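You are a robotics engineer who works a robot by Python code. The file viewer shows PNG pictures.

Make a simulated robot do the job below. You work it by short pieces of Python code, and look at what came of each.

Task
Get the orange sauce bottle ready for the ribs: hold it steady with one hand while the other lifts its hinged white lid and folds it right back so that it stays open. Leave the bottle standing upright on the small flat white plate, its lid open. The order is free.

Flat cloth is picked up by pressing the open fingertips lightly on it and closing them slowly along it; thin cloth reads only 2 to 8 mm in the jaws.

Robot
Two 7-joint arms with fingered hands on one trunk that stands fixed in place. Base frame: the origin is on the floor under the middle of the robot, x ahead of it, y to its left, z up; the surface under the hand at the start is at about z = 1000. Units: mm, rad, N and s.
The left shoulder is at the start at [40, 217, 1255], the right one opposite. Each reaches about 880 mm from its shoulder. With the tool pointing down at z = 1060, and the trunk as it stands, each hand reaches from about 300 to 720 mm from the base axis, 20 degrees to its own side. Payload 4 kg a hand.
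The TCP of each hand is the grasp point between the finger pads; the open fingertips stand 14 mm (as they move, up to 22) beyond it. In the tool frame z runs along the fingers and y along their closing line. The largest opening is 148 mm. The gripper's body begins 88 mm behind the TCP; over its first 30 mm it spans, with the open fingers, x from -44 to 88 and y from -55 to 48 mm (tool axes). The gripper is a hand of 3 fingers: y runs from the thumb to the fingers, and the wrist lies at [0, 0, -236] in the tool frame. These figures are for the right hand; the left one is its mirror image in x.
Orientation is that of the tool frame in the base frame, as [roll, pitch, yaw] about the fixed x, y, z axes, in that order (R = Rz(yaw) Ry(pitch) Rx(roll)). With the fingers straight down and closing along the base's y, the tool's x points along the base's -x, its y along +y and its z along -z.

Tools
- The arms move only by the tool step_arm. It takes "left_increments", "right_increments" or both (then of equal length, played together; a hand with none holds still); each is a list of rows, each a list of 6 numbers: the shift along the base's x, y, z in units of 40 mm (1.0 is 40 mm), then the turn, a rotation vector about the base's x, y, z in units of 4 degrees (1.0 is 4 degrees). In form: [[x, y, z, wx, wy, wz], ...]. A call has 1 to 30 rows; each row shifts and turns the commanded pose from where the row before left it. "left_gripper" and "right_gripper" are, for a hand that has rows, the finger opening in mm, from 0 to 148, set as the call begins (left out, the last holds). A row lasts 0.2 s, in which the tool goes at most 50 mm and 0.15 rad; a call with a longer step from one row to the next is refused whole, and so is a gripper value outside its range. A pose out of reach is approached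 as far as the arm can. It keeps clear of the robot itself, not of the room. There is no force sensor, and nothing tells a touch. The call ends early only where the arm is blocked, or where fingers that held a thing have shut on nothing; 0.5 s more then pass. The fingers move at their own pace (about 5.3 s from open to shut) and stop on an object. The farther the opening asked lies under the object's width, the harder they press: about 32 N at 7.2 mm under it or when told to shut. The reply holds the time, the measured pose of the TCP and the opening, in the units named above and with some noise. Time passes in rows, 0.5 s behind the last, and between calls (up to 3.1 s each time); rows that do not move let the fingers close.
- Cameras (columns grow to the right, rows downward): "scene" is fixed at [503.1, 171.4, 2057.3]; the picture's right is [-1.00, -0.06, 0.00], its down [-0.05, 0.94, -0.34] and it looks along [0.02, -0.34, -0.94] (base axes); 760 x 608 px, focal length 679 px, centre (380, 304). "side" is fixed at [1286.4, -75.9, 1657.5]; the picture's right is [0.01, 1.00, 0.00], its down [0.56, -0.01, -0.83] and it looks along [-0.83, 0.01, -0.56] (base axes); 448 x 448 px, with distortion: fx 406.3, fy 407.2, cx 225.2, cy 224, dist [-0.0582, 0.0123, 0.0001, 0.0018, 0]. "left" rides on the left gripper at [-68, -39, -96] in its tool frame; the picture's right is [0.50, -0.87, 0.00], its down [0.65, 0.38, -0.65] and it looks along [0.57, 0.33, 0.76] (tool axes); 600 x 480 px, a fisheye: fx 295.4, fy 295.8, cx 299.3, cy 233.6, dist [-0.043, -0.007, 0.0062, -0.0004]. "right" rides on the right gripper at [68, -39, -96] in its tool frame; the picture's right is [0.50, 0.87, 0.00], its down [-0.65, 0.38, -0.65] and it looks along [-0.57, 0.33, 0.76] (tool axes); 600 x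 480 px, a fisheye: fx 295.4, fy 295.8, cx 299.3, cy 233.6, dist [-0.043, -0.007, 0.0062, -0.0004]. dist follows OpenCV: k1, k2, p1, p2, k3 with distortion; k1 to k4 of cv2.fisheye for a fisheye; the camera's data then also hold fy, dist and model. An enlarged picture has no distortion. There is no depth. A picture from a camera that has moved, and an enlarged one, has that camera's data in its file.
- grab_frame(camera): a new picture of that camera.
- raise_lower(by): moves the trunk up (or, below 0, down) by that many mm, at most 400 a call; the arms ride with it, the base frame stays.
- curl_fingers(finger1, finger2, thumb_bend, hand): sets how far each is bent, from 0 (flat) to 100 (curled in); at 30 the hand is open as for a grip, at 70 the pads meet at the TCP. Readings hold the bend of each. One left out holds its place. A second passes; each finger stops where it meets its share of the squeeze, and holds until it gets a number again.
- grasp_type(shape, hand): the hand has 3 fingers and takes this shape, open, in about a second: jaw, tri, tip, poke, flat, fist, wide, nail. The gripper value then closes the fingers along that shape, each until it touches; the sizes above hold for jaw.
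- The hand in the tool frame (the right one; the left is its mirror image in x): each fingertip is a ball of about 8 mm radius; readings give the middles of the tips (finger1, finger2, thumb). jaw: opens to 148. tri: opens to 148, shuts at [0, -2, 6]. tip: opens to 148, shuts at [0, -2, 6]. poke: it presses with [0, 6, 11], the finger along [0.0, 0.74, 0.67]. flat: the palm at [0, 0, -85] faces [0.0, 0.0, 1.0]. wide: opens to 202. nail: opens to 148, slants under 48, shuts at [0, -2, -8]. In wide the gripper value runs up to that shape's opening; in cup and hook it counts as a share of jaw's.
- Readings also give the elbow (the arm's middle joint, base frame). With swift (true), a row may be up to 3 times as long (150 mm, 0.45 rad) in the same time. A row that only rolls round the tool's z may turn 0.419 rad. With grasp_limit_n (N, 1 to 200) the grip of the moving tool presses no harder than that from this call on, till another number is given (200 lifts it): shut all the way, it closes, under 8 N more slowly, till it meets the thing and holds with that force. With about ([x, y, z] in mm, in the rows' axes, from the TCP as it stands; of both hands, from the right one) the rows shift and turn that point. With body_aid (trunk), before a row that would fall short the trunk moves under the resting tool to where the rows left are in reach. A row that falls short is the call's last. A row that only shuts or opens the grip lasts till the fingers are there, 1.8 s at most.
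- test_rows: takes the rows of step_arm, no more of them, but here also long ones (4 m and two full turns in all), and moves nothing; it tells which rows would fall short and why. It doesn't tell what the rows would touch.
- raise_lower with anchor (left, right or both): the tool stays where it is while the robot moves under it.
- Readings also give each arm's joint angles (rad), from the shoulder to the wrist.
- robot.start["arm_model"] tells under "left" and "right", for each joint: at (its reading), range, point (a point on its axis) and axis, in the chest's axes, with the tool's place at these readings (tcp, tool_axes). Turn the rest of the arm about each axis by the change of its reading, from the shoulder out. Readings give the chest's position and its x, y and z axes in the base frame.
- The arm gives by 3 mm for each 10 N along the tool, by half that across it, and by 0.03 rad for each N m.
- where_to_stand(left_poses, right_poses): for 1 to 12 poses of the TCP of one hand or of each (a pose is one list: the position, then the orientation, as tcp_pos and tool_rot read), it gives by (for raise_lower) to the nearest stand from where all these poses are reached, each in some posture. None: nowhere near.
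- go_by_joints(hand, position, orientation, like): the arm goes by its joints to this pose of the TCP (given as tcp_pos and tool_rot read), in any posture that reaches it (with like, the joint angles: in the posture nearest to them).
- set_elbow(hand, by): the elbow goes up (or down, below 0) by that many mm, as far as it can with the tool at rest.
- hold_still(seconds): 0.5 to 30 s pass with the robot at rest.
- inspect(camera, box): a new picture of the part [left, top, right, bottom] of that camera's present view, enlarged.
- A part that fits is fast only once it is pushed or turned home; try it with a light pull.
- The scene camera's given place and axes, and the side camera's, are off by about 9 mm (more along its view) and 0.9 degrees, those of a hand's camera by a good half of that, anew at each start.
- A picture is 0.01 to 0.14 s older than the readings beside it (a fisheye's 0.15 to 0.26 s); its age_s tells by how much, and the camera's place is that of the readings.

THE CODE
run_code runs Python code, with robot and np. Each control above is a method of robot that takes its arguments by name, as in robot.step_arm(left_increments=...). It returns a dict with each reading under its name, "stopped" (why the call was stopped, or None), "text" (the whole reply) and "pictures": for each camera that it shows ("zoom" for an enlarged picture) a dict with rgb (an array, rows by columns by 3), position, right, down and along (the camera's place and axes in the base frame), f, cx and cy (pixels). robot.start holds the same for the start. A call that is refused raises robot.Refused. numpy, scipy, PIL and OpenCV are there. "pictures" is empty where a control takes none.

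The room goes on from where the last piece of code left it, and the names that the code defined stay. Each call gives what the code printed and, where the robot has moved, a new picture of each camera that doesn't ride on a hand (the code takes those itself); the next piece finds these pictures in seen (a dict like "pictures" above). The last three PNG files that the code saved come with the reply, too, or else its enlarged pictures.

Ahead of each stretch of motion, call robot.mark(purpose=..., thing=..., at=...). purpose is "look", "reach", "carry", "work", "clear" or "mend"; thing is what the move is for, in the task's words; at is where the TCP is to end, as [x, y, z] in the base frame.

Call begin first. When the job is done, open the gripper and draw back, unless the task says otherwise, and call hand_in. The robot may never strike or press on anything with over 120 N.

Request:
begin()

```text
The code runs in /workdir/runs/start0.
t: 0.0
left_tcp_pos: [450.1, 49.4, 1381.1]
left_tool_rot: [3.141, 0.001, 3.141]
left_opening: 148.1
left_shape: jaw
left_bend: [30.0, 30.0, 30.0]
left_fingertips: [[-71.1, 40.8, 6.8], [70.7, 41.6, 5.5], [-0.2, -81.5, 5.5]]
left_joint angles: [2.416, 0.199, -1.792, 1.187, -1.656, 2.34, -1.433]
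left_elbow: [286.7, 257.2, 1522.8]
right_tcp_pos: [395.0, -328.3, 1451.2]
right_tool_rot: [3.139, 0.001, 3.14]
right_opening: 148.1
right_shape: jaw
right_bend: [30.0, 30.0, 30.0]
right_fingertips: [[71.5, 41.0, 6.0], [-71.0, 40.6, 6.0], [-0.1, -81.6, 5.7]]
right_joint angles: [-0.312, 2.555, 0.782, 1.199, -1.855, 2.693, 0.822]
right_elbow: [156.7, -401.4, 1548.5]
trunk travel left (down, up): [-425.0, 81.0]
chest position: [4.8, -2.3, 1253.4]
chest axes: [[1.0, 0.0, -0.0038], [0.0, 1.0, 0.0011], [0.0038, -0.0011, 1.0]]
at 0 s; pictures: scene, side
```

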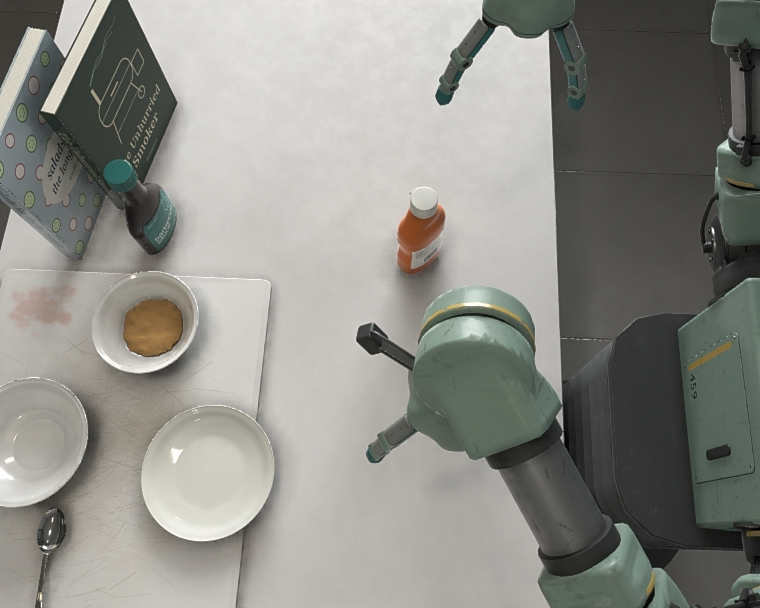

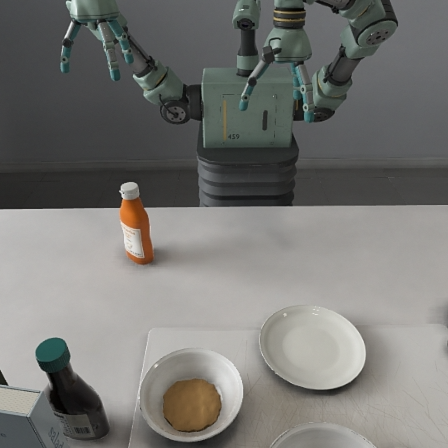

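```python
from PIL import Image
import pickle
print(robot.start.keys())
print(robot.start['arm_model'])
def save(p,name):
    Image.fromarray(np.asarray(p['rgb']).astype(np.uint8)).save(name)
z1=robot.inspect(camera='scene',box=[365,170,475,280])['pictures']['zoom']
z2=robot.inspect(camera='side',box=[90,172,190,272])['pictures']['zoom']
z3=robot.inspect(camera='scene',box=[400,178,450,228])['pictures']['zoom']
for k,v in z1.items():
    if k!='rgb': print(k,v)
print(z1['rgb'].shape)
save(z1,'z1.png');save(z2,'z2.png');save(z3,'z3.png')
```

```text
dict_keys(['stopped', 'text', 't', 'left_tcp_pos', 'left_tool_rot', 'left_opening', 'left_shape', 'left_bend', 'left_fingertips', 'left_joint angles', 'left_elbow', 'right_tcp_pos', 'right_tool_rot', 'right_opening', 'right_shape', 'right_bend', 'right_fingertips', 'right_joint angles', 'right_elbow', 'trunk travel left (down, up)', 'chest position', 'chest axes', 'pictures', 'arm_model'])
{'left': {'at': [2.41588, 0.19879, -1.79245, 1.1863, -1.65579, 2.34049, -1.43344], 'range': [[-1.15192, 2.96706], [-0.40143, 2.56563], [-2.56563, 2.56563], [0.03491, 2.51327], [-2.86234, 2.86234], [-2.86234, 2.86234], [-3.00197, 3.00197]], 'point': [[35.3, 147.8, 0.8], [35.3, 217.9, 0.7], [106.2, 239.6, 81.3], [280.7, 261.6, 269.4], [341.1, 205.7, 314.4], [438.2, 52.3, 366.6], [438.5, 52.2, 311.6]], 'axis': [[0.0, -1.0, 0.0011], [-0.7505, 0.0007, 0.6609], [-0.6479, -0.1982, -0.7355], [0.7035, 0.2147, -0.6775], [-0.5139, 0.8122, -0.2762], [0.1148, 0.8584, 0.4999], [-0.0068, 0.0013, 1.0]], 'slides': [False, False, False, False, False, False, False], 'tcp': [439.8, 52.0, 130.9], 'tool_axes': [[-1.0, -0.0003, -0.0068], [-0.0003, 1.0, -0.0013], [0.0068, -0.0013, -1.0]]}, 'right': {'at': [-0.31311, 2.55481, 0.78121, 1.19869, -1.85616, 2.69287, 0.82222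], 'range': [[-1.15192, 2.96706], [-0.40143, 2.56563], [-2.56563, 2.56563], [0.03491, 2.51327], [-2.86234, 2.86234], [-2.86234, 2.86234], [-3.00197, 3.00197]], 'point': [[35.3, -145.0, 1.1], [35.3, -215.2, 1.2], [63.0, -275.8, 88.2], [151.7, -399.5, 295.8], [224.1, -390.7, 354.8], [381.4, -325.5, 436.5], [381.9, -325.4, 381.5]], 'axis': [[0.0, -1.0, 0.0011], [-0.9526, 0.0003, 0.3043], [0.2534, -0.5529, 0.7938], [-0.5511, 0.5919, 0.5882], [0.8328, 0.3453, 0.4327], [0.5949, 0.6336, -0.4946], [0.0084, 0.0009, -1.0]], 'slides': [False, False, False, False, False, False, False], 'tcp': [383.4, -325.2, 200.8], 'tool_axes': [[-1.0, 0.0022, -0.0084], [0.0022, 1.0, 0.0009], [0.0084, 0.0009, -1.0]]}}
position [ 503.1  171.4 2057.3]
right [-0.9983 -0.0575  0.    ]
down [-0.0542  0.9403 -0.3361]
along [ 0.0193 -0.3355 -0.9418]
f 3751.3
cx 158.9
cy 740.7
age_s 0.045
(608, 760, 3)
at 0 s; pictures: z1.png, z2.png, z3.png
```

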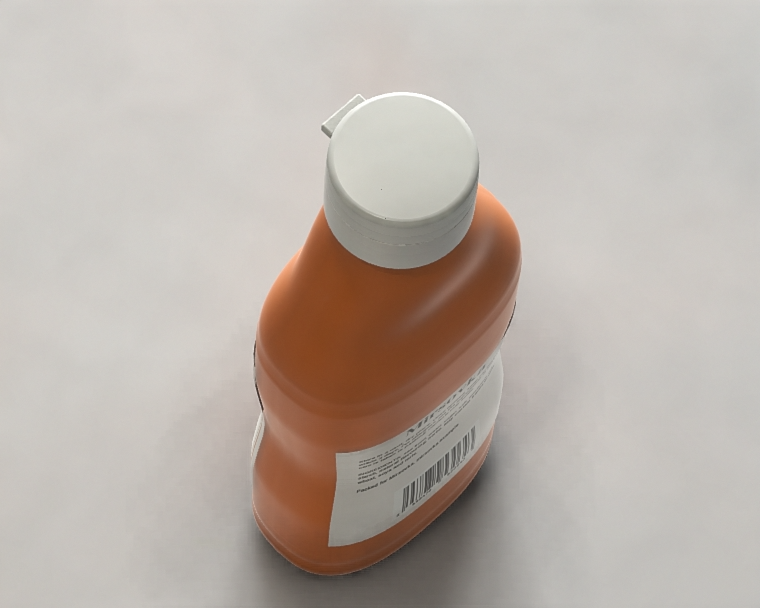

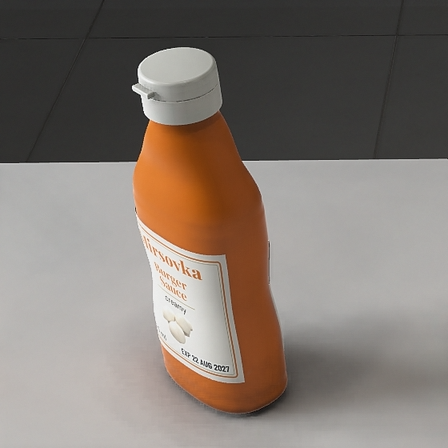

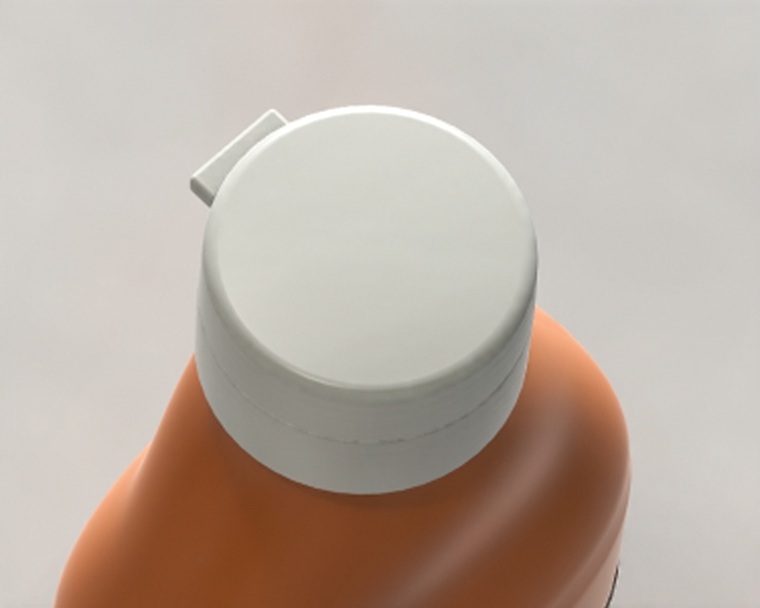

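```python
z4=robot.inspect(camera='side',box=[110,175,150,215])['pictures']['zoom']
z5=robot.inspect(camera='side',box=[240,280,390,430])['pictures']['zoom']
z6=robot.inspect(camera='scene',box=[110,390,310,550])['pictures']['zoom']
save(z4,'z4.png');save(z5,'z5.png');save(z6,'z6.png')
```

```text
at 0 s; pictures: z4.png, z5.png, z6.png
```

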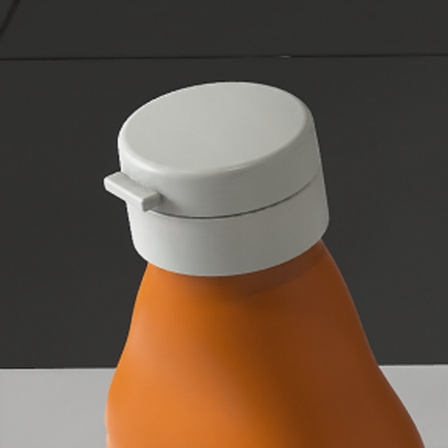

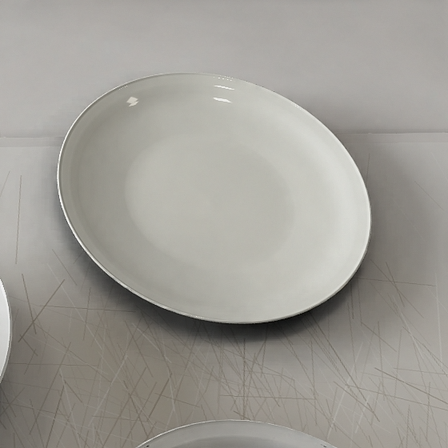

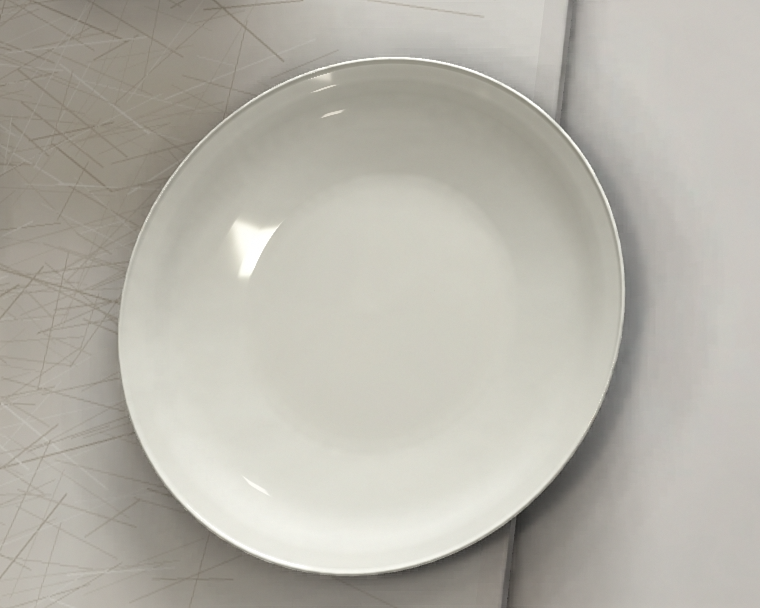

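```python
hl=robot.grab_frame(camera='left')['pictures']['left']
hr=robot.grab_frame(camera='right')['pictures']['right']
save(hl,'hl.png');save(hr,'hr.png')
for p in (hl,hr):
    print({k:v for k,v in p.items() if k!='rgb'})
```

```text
{'position': array([ 517.5,   10.2, 1476.1]), 'right': array([-0.4988, -0.8667, -0.001 ]), 'down': array([-0.6559,  0.3767,  0.6541]), 'along': array([-0.5666,  0.3269, -0.7564]), 'f': 295.4, 'cx': 299.3, 'cy': 233.6, 'fy': 295.8, 'dist': array([-0.043 , -0.007 ,  0.0062, -0.0004]), 'model': 'fisheye', 'age_s': 0.225}
{'position': array([ 326.4, -367.9, 1545.9]), 'right': array([-0.4976,  0.8674,  0.0011]), 'down': array([0.6538, 0.3743, 0.6575]), 'along': array([ 0.57  ,  0.3278, -0.7535]), 'f': 295.4, 'cx': 299.3, 'cy': 233.6, 'fy': 295.8, 'dist': array([-0.043 , -0.007 ,  0.0062, -0.0004]), 'model': 'fisheye', 'age_s': 0.195}
at 0 s; pictures: hl.png, hr.png
```

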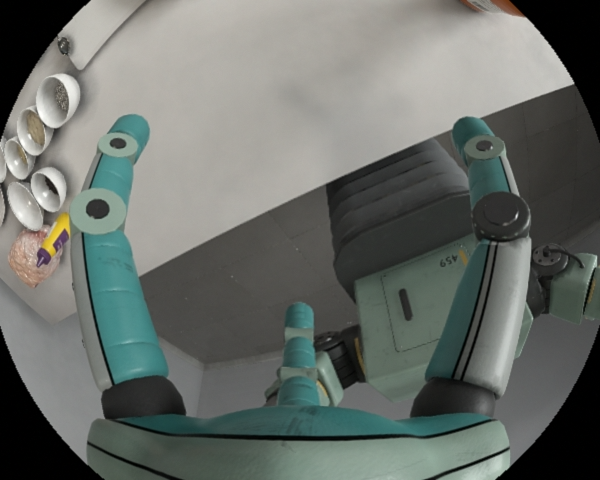

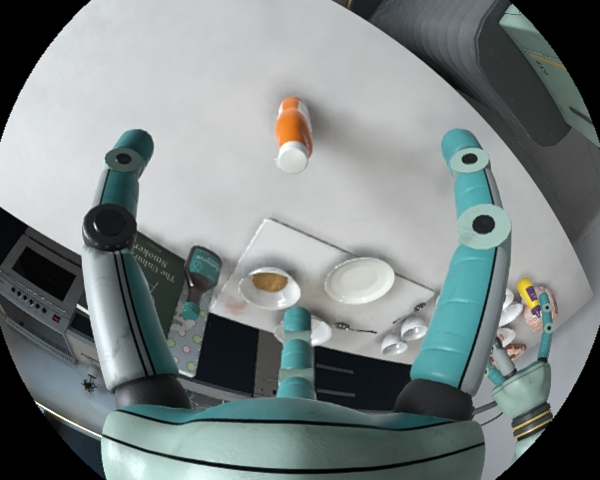

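```python
z7=robot.inspect(camera='left',box=[0,30,160,290])['pictures']['zoom']
z8=robot.inspect(camera='right',box=[220,220,560,400])['pictures']['zoom']
z9=robot.inspect(camera='right',box=[243,88,343,188])['pictures']['zoom']
save(z7,'z7.png');save(z8,'z8.png');save(z9,'z9.png')
print({k:v for k,v in z9.items() if k!='rgb'})
print({k:v for k,v in z4.items() if k!='rgb'})
```

```text
{'position': array([ 326.4, -367.9, 1545.9]), 'right': array([-0.4976,  0.8674,  0.0011]), 'down': array([0.6538, 0.3743, 0.6575]), 'along': array([ 0.57  ,  0.3278, -0.7535]), 'f': 1513.1, 'cx': 336.9, 'cy': 835.5, 'age_s': 0.195}
{'position': array([1286.4,  -75.9, 1657.5]), 'right': array([0.0115, 0.9999, 0.    ]), 'down': array([ 0.5619, -0.0064, -0.8272]), 'along': array([-0.8271,  0.0095, -0.562 ]), 'f': 4484.4, 'cx': 1280.7, 'cy': 545.0, 'age_s': 0.038}
at 0 s; pictures: z7.png, z8.png, z9.png
```

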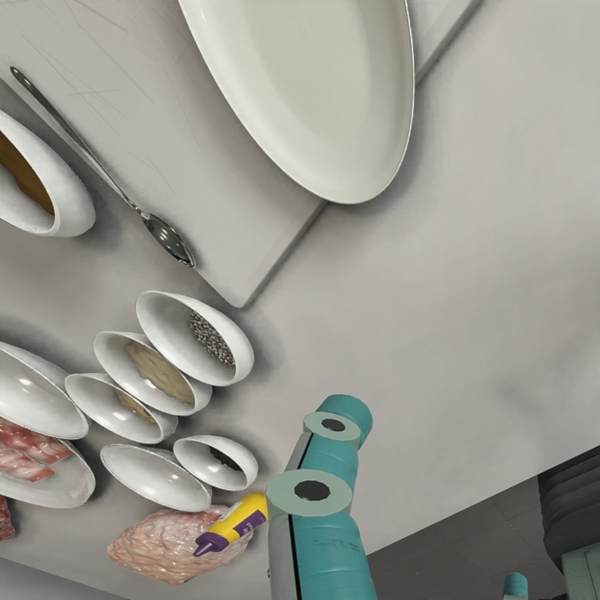

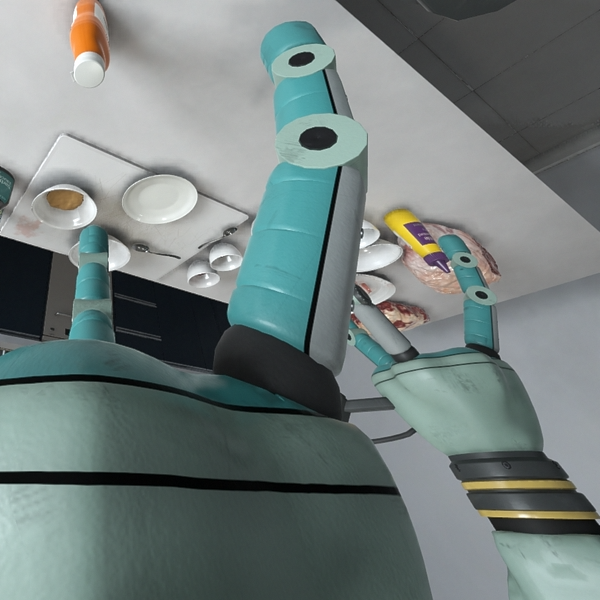

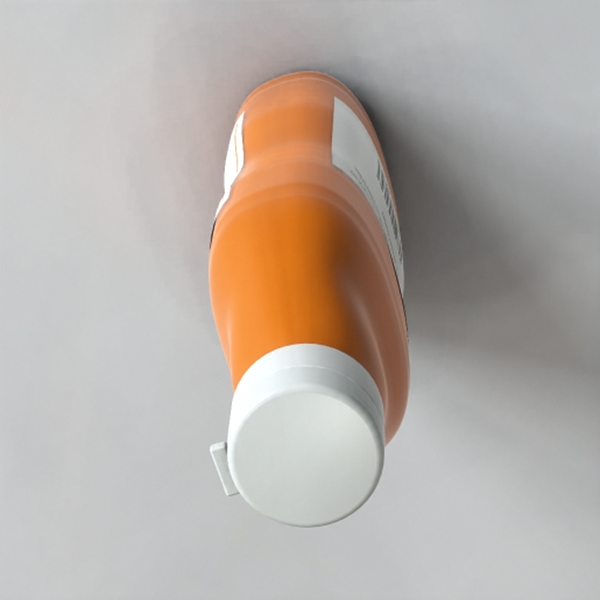

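```python
import cv2
from scipy.spatial.transform import Rotation as Rot
def ray(p,u,v):
    fy=p.get('fy',p['f'])
    if p.get('model')=='fisheye':
        K=np.array([[p['f'],0,p['cx']],[0,fy,p['cy']],[0,0,1.]])
        x,y=cv2.fisheye.undistortPoints(np.array([[[u,v]]],float),K,np.array(p['dist'],float))[0,0]
    elif 'dist' in p and p['dist'] is not None:
        K=np.array([[p['f'],0,p['cx']],[0,fy,p['cy']],[0,0,1.]])
        x,y=cv2.undistortPoints(np.array([[[u,v]]],float),K,np.array(p['dist'],float))[0,0]
    else:
        x=(u-p['cx'])/p['f']; y=(v-p['cy'])/fy
    d=x*np.array(p['right'])+y*np.array(p['down'])+np.array(p['along'])
    return np.array(p['position'],float), d/np.linalg.norm(d)
def proj(p,P):
    P=np.atleast_2d(np.array(P,float))-np.array(p['position'])
    c=np.stack([P@np.array(p['right']),P@np.array(p['down']),P@np.array(p['along'])],1)
    fy=p.get('fy',p['f'])
    K=np.array([[p['f'],0,p['cx']],[0,fy,p['cy']],[0,0,1.]])
    if p.get('model')=='fisheye':
        return cv2.fisheye.projectPoints(c[None],np.zeros(3),np.zeros(3),K,np.array(p['dist'],float))[0][0]
    if 'dist' in p and p['dist'] is not None:
        return cv2.projectPoints(c,np.zeros(3),np.zeros(3),K,np.array(p['dist'],float))[0][:,0]
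    return np.stack([p['cx']+p['f']*c[:,0]/c[:,2],p['cy']+fy*c[:,1]/c[:,2]],1)
def tri(*obs):
    A=np.zeros((3,3));b=np.zeros(3);rs=[]
    for p,u,v in obs:
        o,d=ray(p,u,v);M=np.eye(3)-np.outer(d,d);A+=M;b+=M@o;rs.append((o,M))
    P=np.linalg.solve(A,b)
    return P,[round(float(np.linalg.norm(M@(P-o))),1) for o,M in rs]
def onz(p,u,v,z):
    o,d=ray(p,u,v);return o+d*(z-o[2])/d[2]
np.set_printoptions(precision=1,suppress=True)
print('cap top',tri((z3,371,247),(z4,215,129),(z9,305,457)))
print(tri((z3,371,247),(z4,215,129)),tri((z3,371,247),(z9,305,457)),tri((z4,215,129),(z9,305,457)))
print('tab A',tri((z3,273,109),(z4,105,179),(z9,210,445)))
print('tab B',tri((z3,190,180),(z4,143,199),(z9,226,494)))
for z in (1150,1160,1170):
    print(z,onz(z3,371,247,z),onz(z4,215,129,z),onz(z9,305,457,z))
print('plate', tri((z6,372,316),(z5,214,198)))
print('plate bottom', tri((z6,383,315),(z5,212,205)))
sc=robot.start['pictures']['scene'];sd=robot.start['pictures']['side']
print('board corner',tri((sc,270,280),(sd,150,328),(hr,270,218)))
```

```text
cap top (array([ 472.7, -288.3, 1212.6]), [5.2, 3.7, 4.9])
(array([ 467.6, -289.3, 1208.2]), [2.5, 2.5]) (array([ 471.2, -289.1, 1218.8]), [4.1, 4.1]) (array([ 477.5, -287. , 1211.8]), [2.4, 2.4])
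tab A (array([ 484.1, -308.8, 1207.3]), [4.8, 3.3, 4.5])
tab B (array([ 493.4, -299.2, 1207.7]), [4.8, 3.2, 4.8])
1150 [ 465. -324. 1150.] [ 364.  -313.9 1150. ] [ 506.2 -274.8 1150. ]
1160 [ 465.4 -318.6 1160. ] [ 382.2 -309.2 1160. ] [ 501.7 -277.1 1160. ]
1170 [ 465.8 -313.1 1170. ] [ 400.4 -304.5 1170. ] [ 497.1 -279.5 1170. ]
plate (array([ 769. ,   92.1, 1015.7]), [9.1, 9.1])
plate bottom (array([ 767.3,   91.4, 1006.6]), [9.9, 9.9])
board corner (array([ 713.7, -224.9, 1017.9]), [8.1, 5.5, 5.8])
at 0 s; pictures: none, as the robot has not moved
```

```python
S0=robot.start
def pose(r,h):
    return np.array(r[h+'_tcp_pos'],float), Rot.from_euler('xyz',r[h+'_tool_rot']).as_matrix()
def tips(r,h):
    p,R=pose(r,h); return p+np.array(r[h+'_fingertips'])@R.T
print(tips(S0,'left'),tips(S0,'right'))
for h in ('left','right'):
    print(h,proj(sc,tips(S0,h)),proj(sd,tips(S0,h)))
from PIL import ImageDraw
def overlay(p,pts,rad=None,name=None,scale=1,col=(255,0,0),lines=None):
    im=Image.fromarray(np.asarray(p['rgb']).astype(np.uint8))
    if scale!=1: im=im.resize((int(im.width*scale),int(im.height*scale)),Image.LANCZOS)
    d=ImageDraw.Draw(im)
    if pts is not None and len(pts):
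        pts=np.atleast_2d(pts)
        uv=proj(p,pts)*scale
        for P,(u,v) in zip(pts,uv):
            r=1 if rad is None else rad*p['f']*scale/((P-p['position'])@p['along'])
            d.ellipse([u-abs(r),v-abs(r),u+abs(r),v+abs(r)],outline=col)
    for L in (lines or []):
        uv=proj(p,L)*scale
        d.line([tuple(x) for x in uv],fill=(0,0,255))
    if name: im.save(name)
    return im
a1=robot.inspect(camera='side',box=[50,0,145,95])['pictures']['zoom']
a2=robot.inspect(camera='side',box=[230,30,325,125])['pictures']['zoom']
a3=robot.inspect(camera='scene',box=[425,0,595,125])['pictures']['zoom']
a4=robot.inspect(camera='scene',box=[350,400,440,472])['pictures']['zoom']
overlay(a1,tips(S0,'right'),8,'a1.png',2);overlay(a2,tips(S0,'left'),8,'a2.png',2);overlay(a3,tips(S0,'right'),8,'a3.png',1.5)
```

```text
[[ 521.2   90.2 1374.4]
 [ 379.4   91.  1375.6]
 [ 450.3  -32.1 1375.6]] [[ 323.6 -287.2 1445.2]
 [ 466.1 -287.8 1445.4]
 [ 395.  -409.9 1445.3]]
left [[366.4 458. ]
 [510.4 467.2]
 [441.7 342.9]] [[305.4 123.5]
 [294.7 100.7]
 [241.5 111.1]]
right [[572.  102.5]
 [438.9  95.5]
 [504.7   8.4]] [[127.8  63.9]
 [113.8  80.4]
 [ 64.5  72.6]]
at 0 s; pictures: a1.png, a2.png, a3.png
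```

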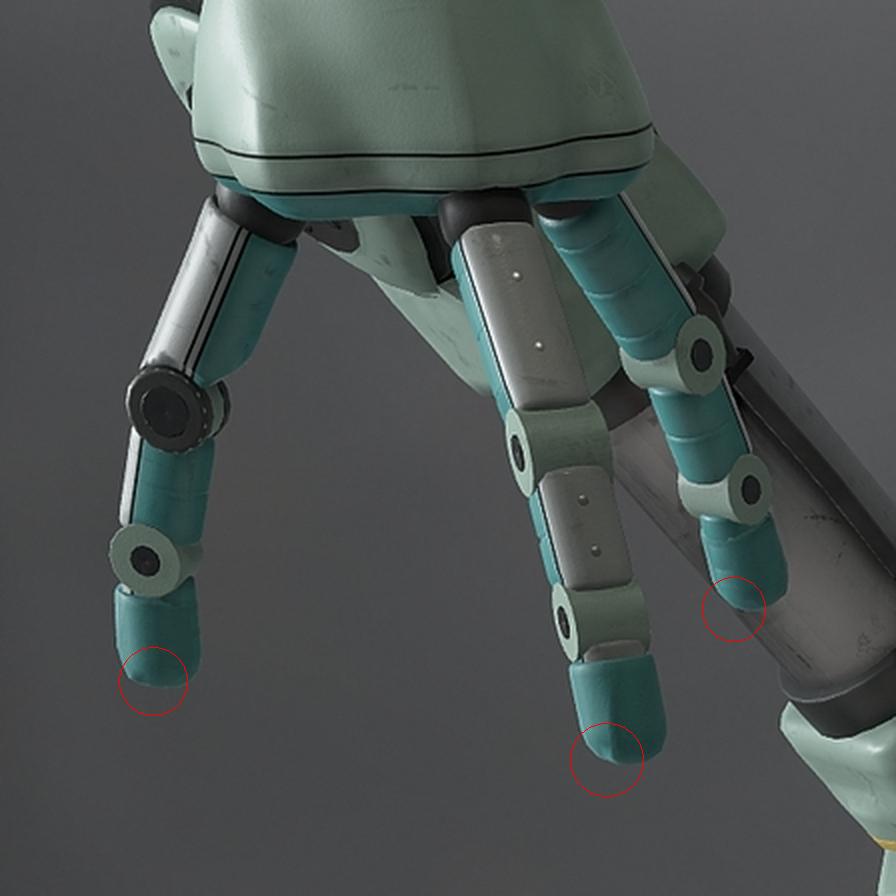

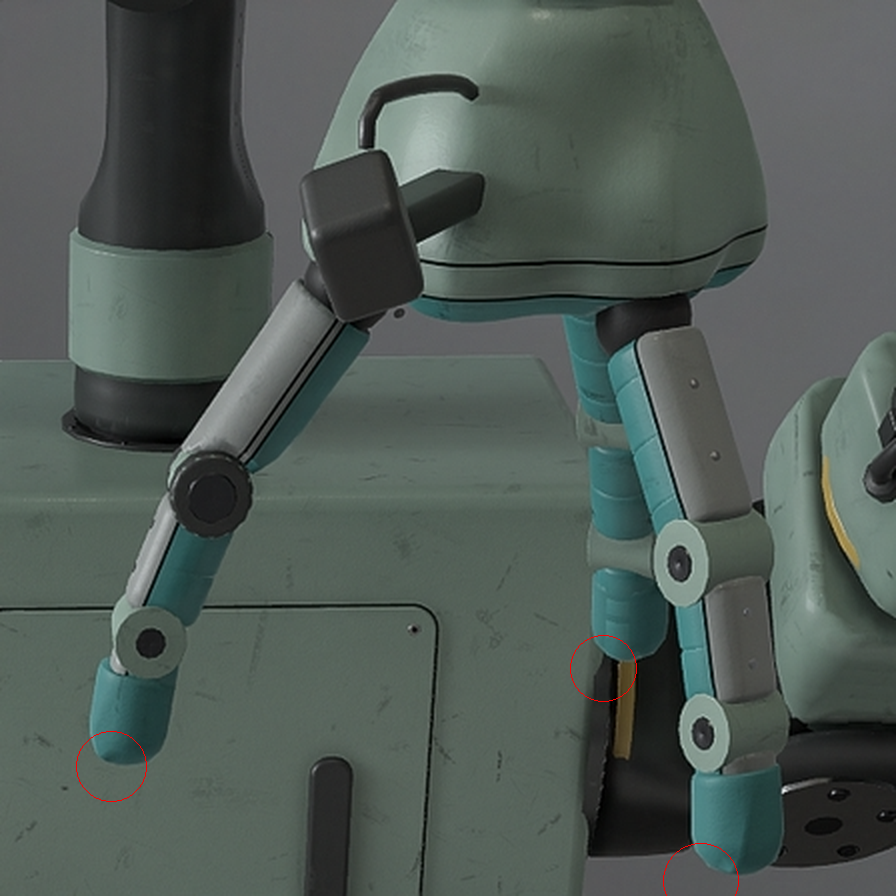

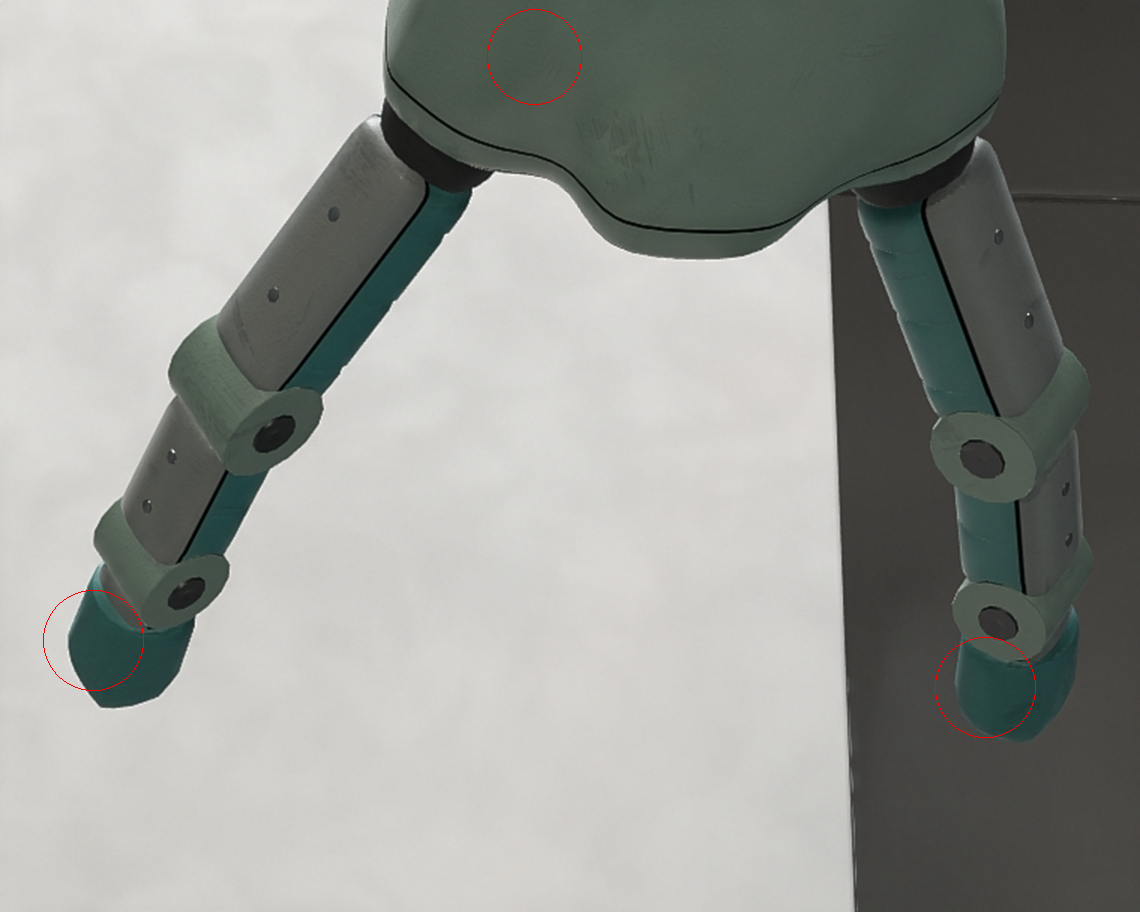

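```python
b1=robot.inspect(camera='right',box=[80,110,180,210])['pictures']['zoom']
b2=robot.inspect(camera='right',box=[415,110,515,210])['pictures']['zoom']
b3=robot.inspect(camera='right',box=[257,290,337,370])['pictures']['zoom']
ims=[overlay(b,tips(S0,'right'),8) for b in (b1,b2,b3)]
def mosaic(ims,name,cols=None):
    cols=cols or len(ims); w=max(i.width for i in ims);h=max(i.height for i in ims)
    rows=(len(ims)+cols-1)//cols
    M=Image.new('RGB',(w*cols,h*rows))
    for k,i in enumerate(ims): M.paste(i,((k%cols)*w,(k//cols)*h))
    M.save(name)
mosaic(ims,'m1.png')
c1=robot.inspect(camera='left',box=[70,100,170,200])['pictures']['zoom']
c2=robot.inspect(camera='left',box=[430,100,530,200])['pictures']['zoom']
c3=robot.inspect(camera='left',box=[259,285,339,365])['pictures']['zoom']
mosaic([overlay(b,tips(S0,'left'),8) for b in (c1,c2,c3)],'m2.png')
overlay(a4,tips(S0,'left'),8,'a4.png')
```

```text
at 0 s; pictures: m1.png, m2.png, a4.png
```

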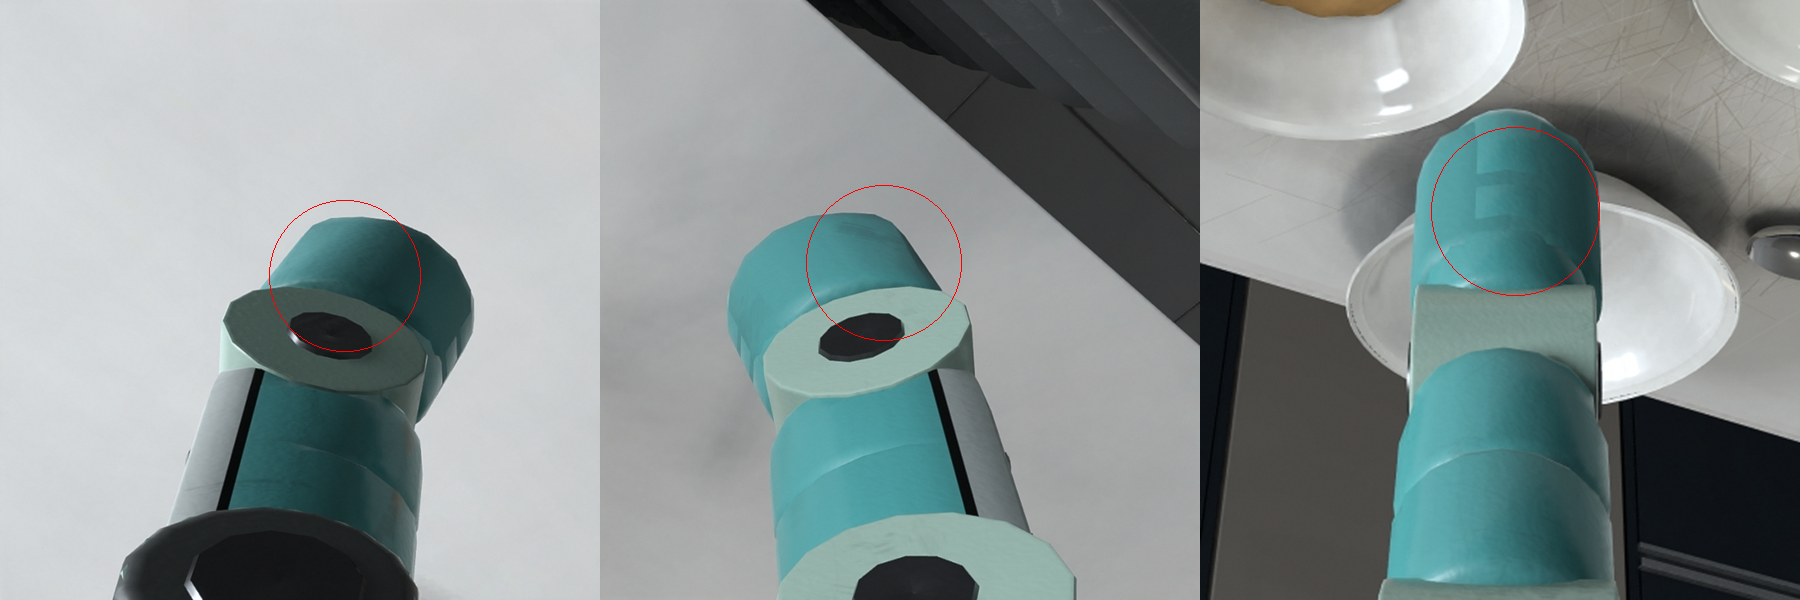

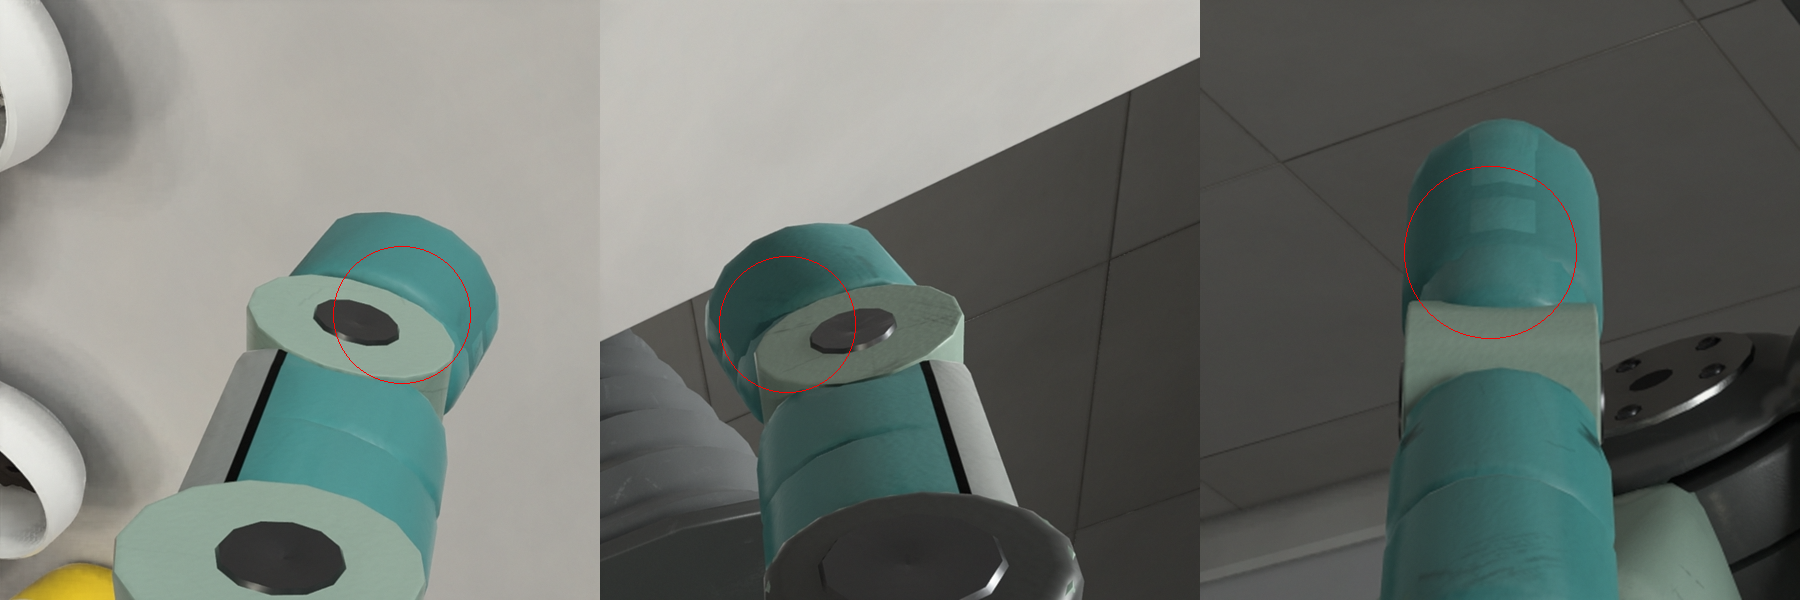

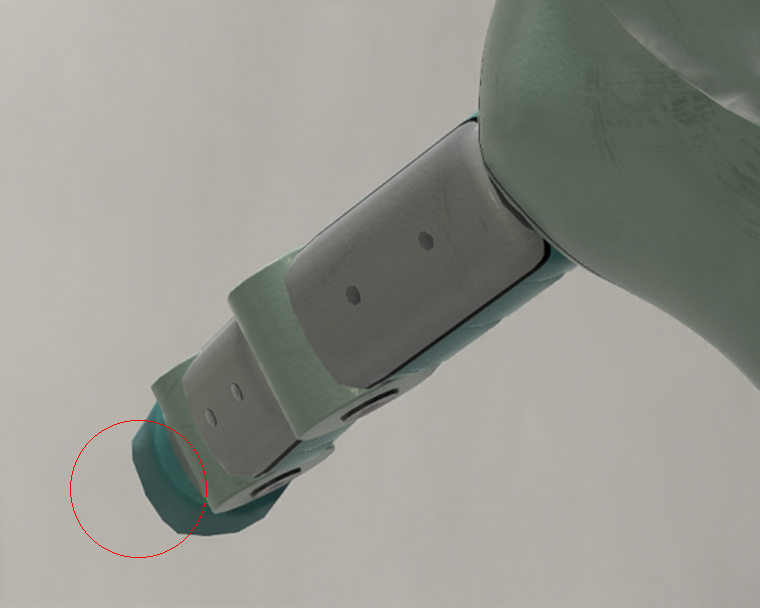

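```python
def zoom_at(cam,P,half,full=None):
    if full is None: full=robot.grab_frame(camera=cam)['pictures'][cam]
    u,v=proj(full,P)[0]
    H,W=full['rgb'].shape[:2]
    box=[max(0,u-half),max(0,v-half),min(W,u+half),min(H,v+half)]
    r=robot.inspect(camera=cam,box=[int(round(x)) for x in box])
    p=r['pictures']['zoom']; p['cam']=cam
    return p
Pc=[713.7,-224.9,1017.9]
d1=zoom_at('scene',Pc,35,sc);d2=zoom_at('side',Pc,30,sd);d3=zoom_at('right',Pc,25,hr)
mosaic([overlay(d,None) for d in (d1,d2,d3)],'m1.png')
Pp=[769,92,1015]
e3=zoom_at('right',Pp,45,hr)
overlay(e3,None,name='m2.png')
Pb,_=tri((sc,119,173),(sd,51,348));print(Pb,_)
f1=zoom_at('scene',Pb,35,sc);f2=zoom_at('side',Pb,30,sd);f3=zoom_at('right',Pb,25,hr)
mosaic([overlay(d,None) for d in (f1,f2,f3)],'m3.png')
r=robot.grab_frame(camera='scene'); print(r.keys(), r['text'])
```

```text
[ 912.  -319.  1191.2] [1.4, 1.4]
dict_keys(['stopped', 'text', 'taken', 'pictures']) taken
at 0 s; pictures: m2.png
```

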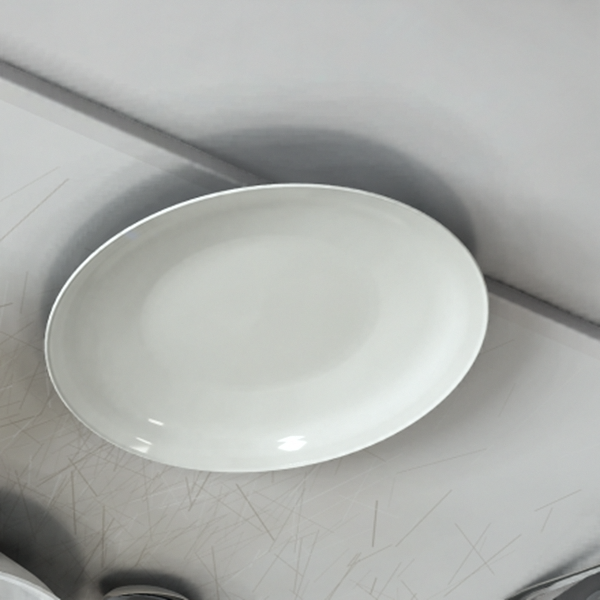

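```python
mosaic([overlay(d,None) for d in (d1,d2,d3)],'m1.png',2)
mosaic([overlay(d,None) for d in (f1,f2,f3)],'m3.png',2)
```

```text
at 0 s; pictures: m1.png, m3.png
```

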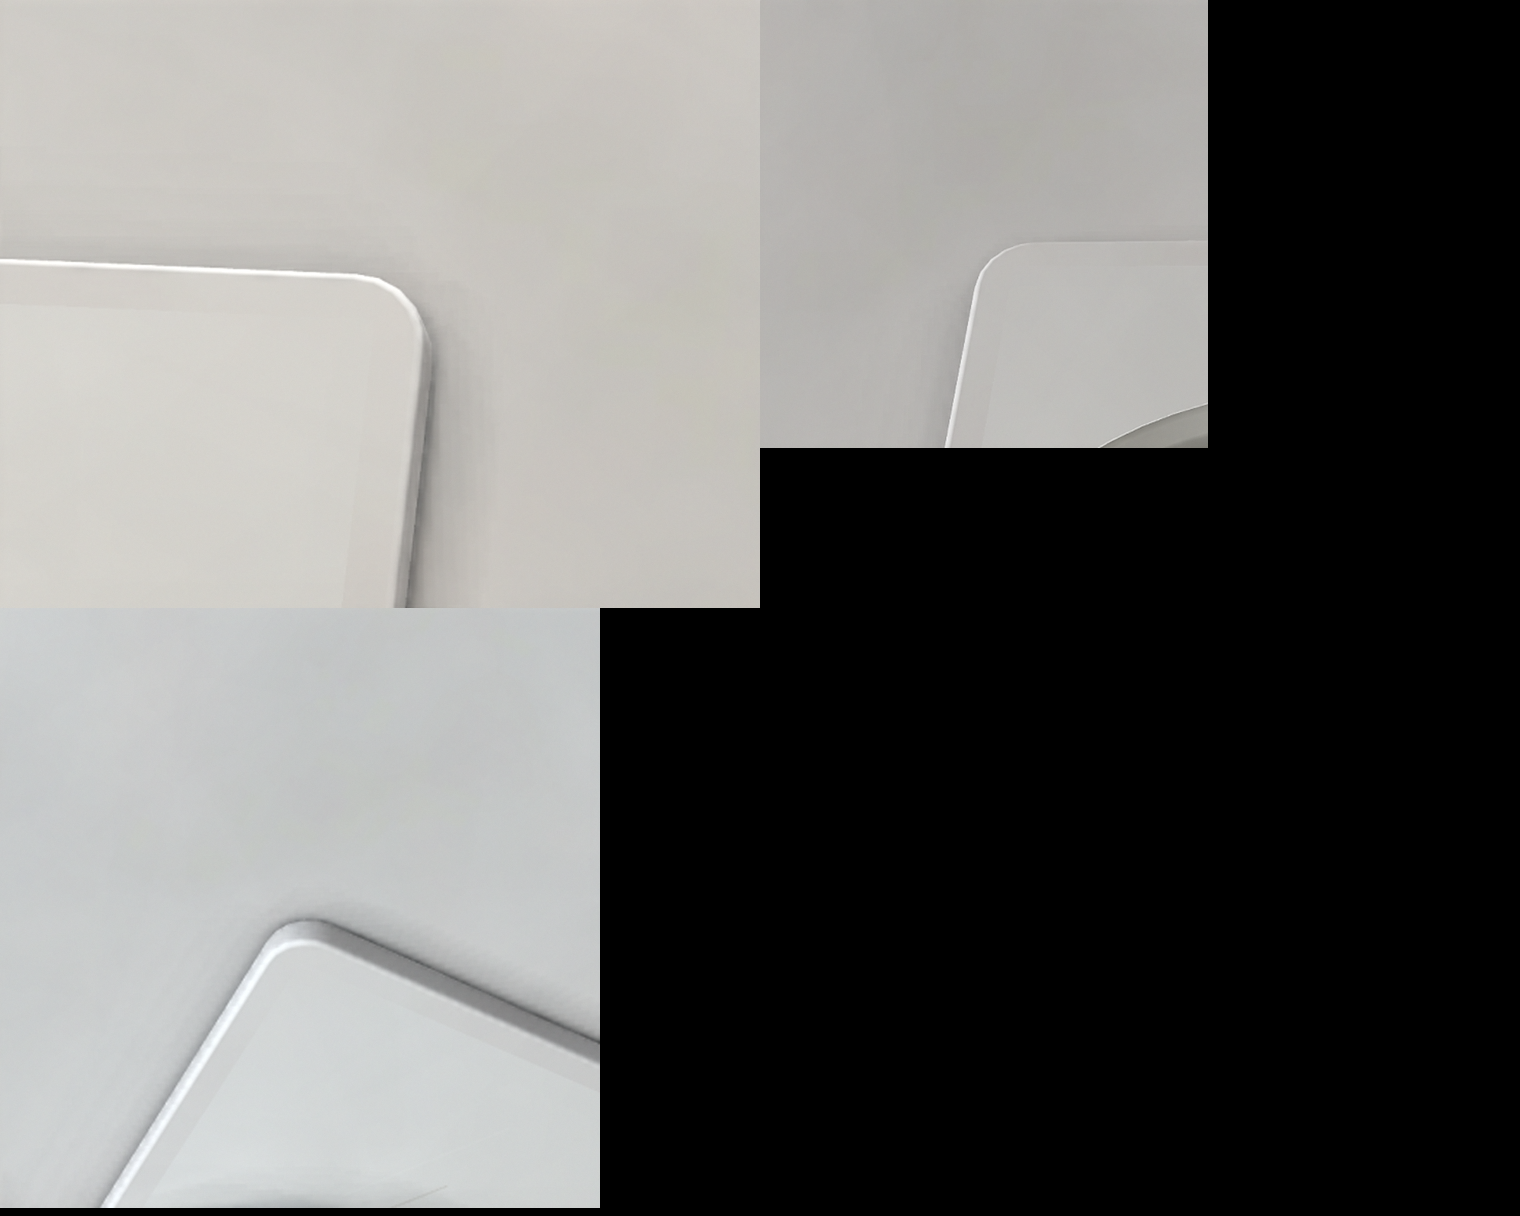

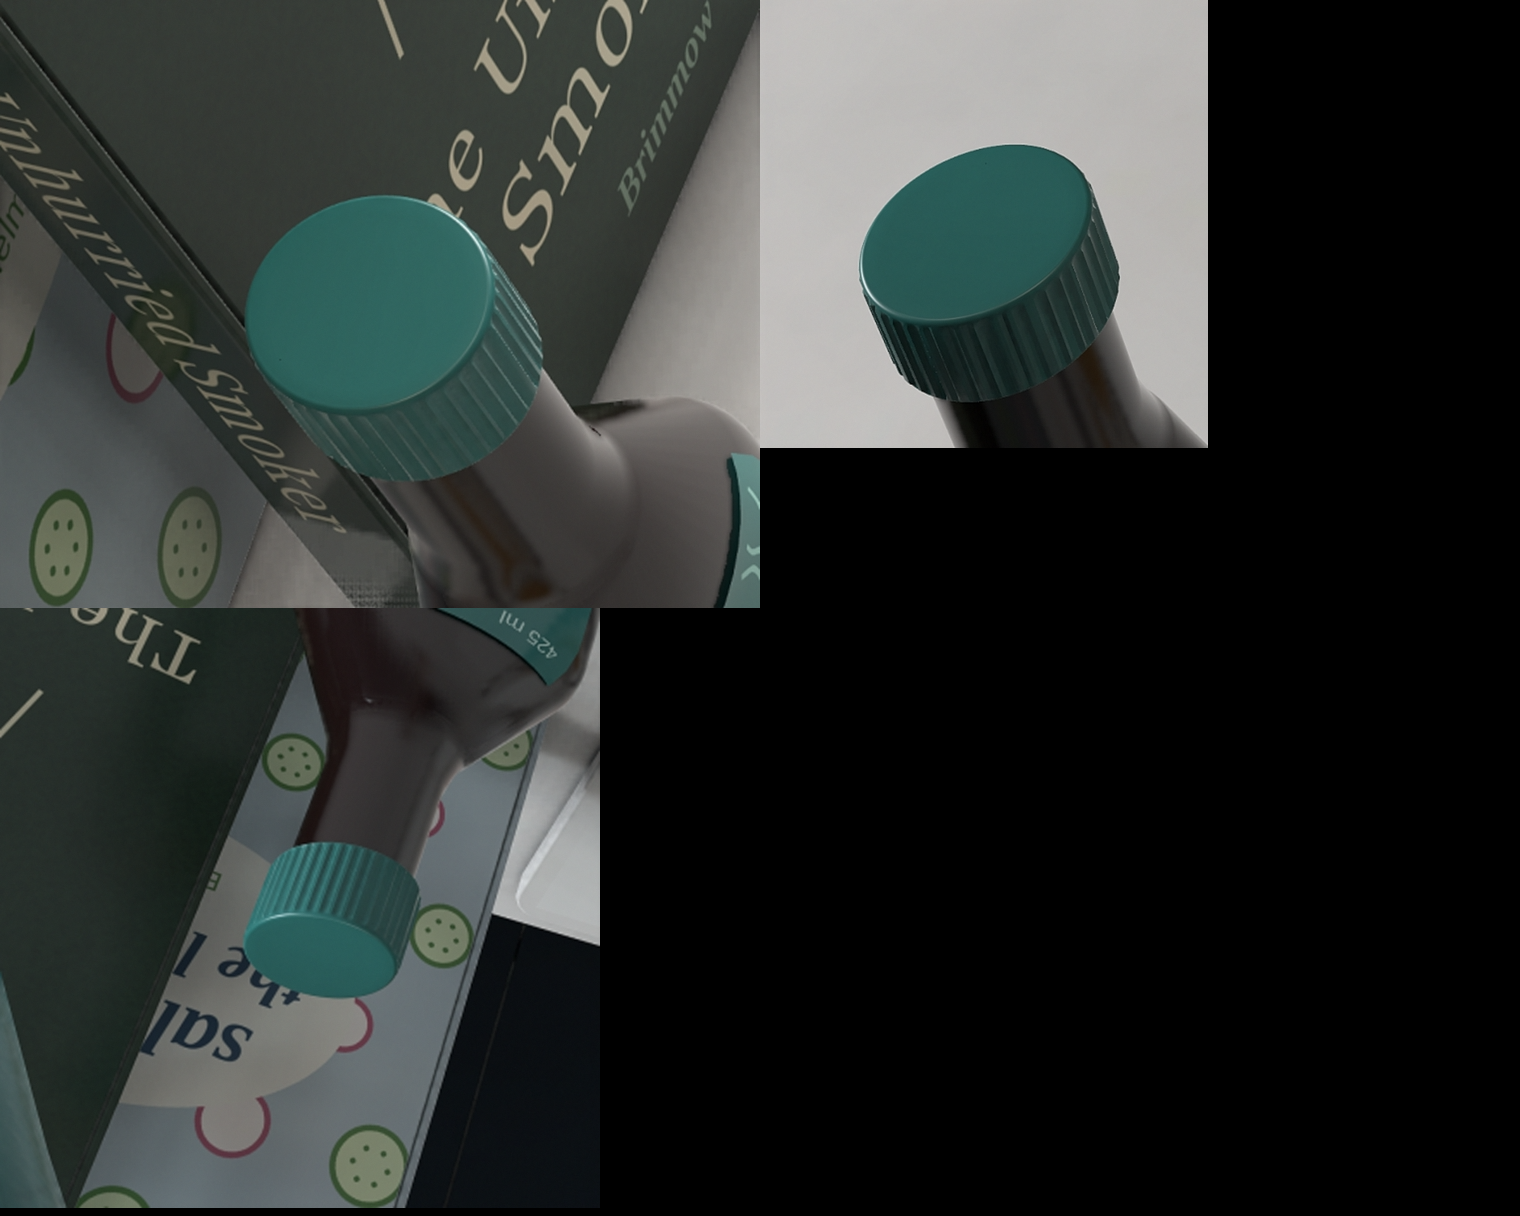

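```python
from scipy.optimize import least_squares
for p in (sc,z1,z3,z6,a3,a4): p['cam']='scene'
for p in (sd,z2,z4,z5,a1,a2): p['cam']='side'
for p in (hr,z8,z9,b1,b2,b3): p['cam']='right'
for p in (hl,z7,c1,c2,c3): p['cam']='left'
CAMS=['scene','side','left','right']
CORR={c:np.zeros(6) for c in CAMS}
def cor(p,corr=None):
    c=(corr or CORR)[p['cam']]
    A=np.stack([p['right'],p['down'],p['along']],1)
    B=A@Rot.from_rotvec(c[3:]).as_matrix()
    q=dict(p);q['position']=np.array(p['position'])+A@c[:3];q['right'],q['down'],q['along']=B.T
    return q
def fpt(r,h,i,rad,z,w,campos):
    p,R=pose(r,h)
    t=np.array(r[h+'_fingertips'][i]); 
    ang={('right',0):30,('right',1):150,('left',0):150,('left',1):30}.get((h,i),-90)
    e=np.array([np.cos(np.radians(ang)),np.sin(np.radians(ang)),0]); n=np.cross([0,0,1],e)
    C=p+R@(e*rad+[0,0,z]); s=np.sign((campos-C)@(R@n))
    return C+s*w*(R@n)
# (pic,scale,hand,finger,kind,u,v)
FO=[(a1,2,'right',2,'d',145,561),(a1,2,'right',2,'M',165,410),(a1,2,'right',2,'t',157,652),
(a1,2,'right',1,'d',564,622),(a1,2,'right',1,'m',518,451),(a1,2,'right',1,'t',621,725),
(a1,2,'right',0,'d',751,490),(a1,2,'right',0,'m',701,354),(a1,2,'right',0,'t',750,578),
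(a2,2,'left',2,'d',151,643),(a2,2,'left',2,'M',211,496),(a2,2,'left',2,'t',128,728),
(a2,2,'left',0,'d',703,733),(a2,2,'left',0,'m',680,563),(a2,2,'left',0,'t',738,836),(a2,2,'left',1,'t',630,627),
(a3,1.5,'right',1,'d',186,593),(a3,1.5,'right',1,'m',273,432),(a3,1.5,'right',1,'t',122,655),
(a3,1.5,'right',0,'d',997,622),(a3,1.5,'right',0,'m',982,458),(a3,1.5,'right',0,'t',1012,688),
(a4,1,'left',0,'d',275,483),(a4,1,'left',0,'m',369,405),
(b1,1,'right',2,'d',331,335),(b2,1,'right',0,'d',260,337),(b3,1,'right',1,'c',304,365),(b3,1,'right',1,'t',306,195),
(c1,1,'left',0,'d',356,323),(c2,1,'left',2,'d',252,330),(c3,1,'left',1,'c',302,392),(c3,1,'left',1,'t',305,205),
(c1,1,'left',0,'m',280,558),(hr,1,'right',0,'m',484,224)]
FO=[(S0,)+o for o in FO]
LM={'cap':[(z3,371,247),(z4,215,129),(z9,305,457)],
'tabA':[(z3,273,109),(z4,105,179),(z9,210,445)],'tabB':[(z3,190,180),(z4,143,199),(z9,226,494)],
'corner':[(d1,403,293),(d2,234,256),(d3,301,334)],'gcap':[(f1,369,303),(f2,216,233),(f3,320,347)]}
RIM=[(z6,390,57),(z6,624,295),(z6,348,574),(z6,118,332),(z5,185,72),(z5,371,218),(z5,245,322),(z5,57,175),(e3,300,183),(e3,488,298),(e3,225,472),(e3,45,345),(z7,348,204),(z7,415,70),(z7,180,0)]
def rres(p,u,v,P):
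    o,d=ray(p,u,v); e=(P-o)-d*((P-o)@d); return e
def unpack(x):
    corr={c:x[6*i:6*i+6]*[1,1,1,.001,.001,.001] for i,c in enumerate(CAMS)}
    return corr,x[24:31],x[31:35],{k:x[35+3*i:38+3*i] for i,k in enumerate(LM)}
def resid(x):
    corr,g,pl,lm=unpack(x);out=[]
    for c in CAMS:
        s=1 if c in('scene','side') else .55
        out+=list(corr[c]/(s*np.array([5,5,8,.009,.009,.009])))
    for r,p,s,h,i,k,u,v in FO:
        q=cor(p,corr)
        par={'d':g[0:3],'c':(g[0],g[1],0),'m':g[3:6],'M':(g[3],g[4],g[6]),'t':(82,6,0)}[k]
        out+=list(rres(q,u/s,v/s,fpt(r,h,i,*par,q['position']))/(1.2 if k=='t' else .5))
    for k,obs in LM.items():
        for p,u,v in obs: out+=list(rres(cor(p,corr),u,v,lm[k])/.5)
    for p,u,v in RIM:
        P=onz(cor(p,corr),u,v,pl[2]); out.append((np.linalg.norm(P[:2]-pl[:2])-pl[3])/.8)
    return np.array(out)
x0=np.r_[np.zeros(24),80,-15,9,70,-48,10,12,769,92,1020,97,np.concatenate([tri(*o)[0] for o in LM.values()])]
sol=least_squares(resid,x0)
corr,g,pl,lm=unpack(sol.x);CORR.update(corr)
cov=np.linalg.inv(sol.jac.T@sol.jac);sdv=np.sqrt(np.diag(cov))
print(sol.cost,len(sol.fun));print(sol.x[:24].reshape(4,6));print(g,pl,lm);print(sdv[24:])
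print(np.abs(sol.fun).max(),np.argmax(np.abs(sol.fun)))
```

```text
36.25381526788161 186
[[ -0.9  -4.1 -11.9  -7.4 -10.1   8.6]
 [  0.9   3.9   6.8  -3.2  -8.1   3.6]
 [ -0.2   3.2  -2.4  -1.4  -4.8  -7.4]
 [  2.4   1.8  -9.5  12.6  -6.3  -4.6]]
[ 78.2 -15.4   7.9  66.6 -47.6   8.6   8.4] [ 779.5   87.3 1032.    99.4] {'cap': array([ 476.2, -291.1, 1204.6]), 'tabA': array([ 487.9, -312.1, 1199.4]), 'tabB': array([ 497.5, -302.2, 1200. ]), 'corner': array([ 724.6, -225.7, 1011.3]), 'gcap': array([ 925.3, -316.6, 1200.1])}
[0.2 0.5 0.3 0.2 0.5 0.3 1.3 0.9 0.6 1.  0.2 0.6 0.4 0.7 0.6 0.5 0.7 0.6
 0.4 0.7 0.9 0.6 1.  0.8 0.7 1.1]
3.052712027304267 160
at 0 s; pictures: none, as the robot has not moved
```

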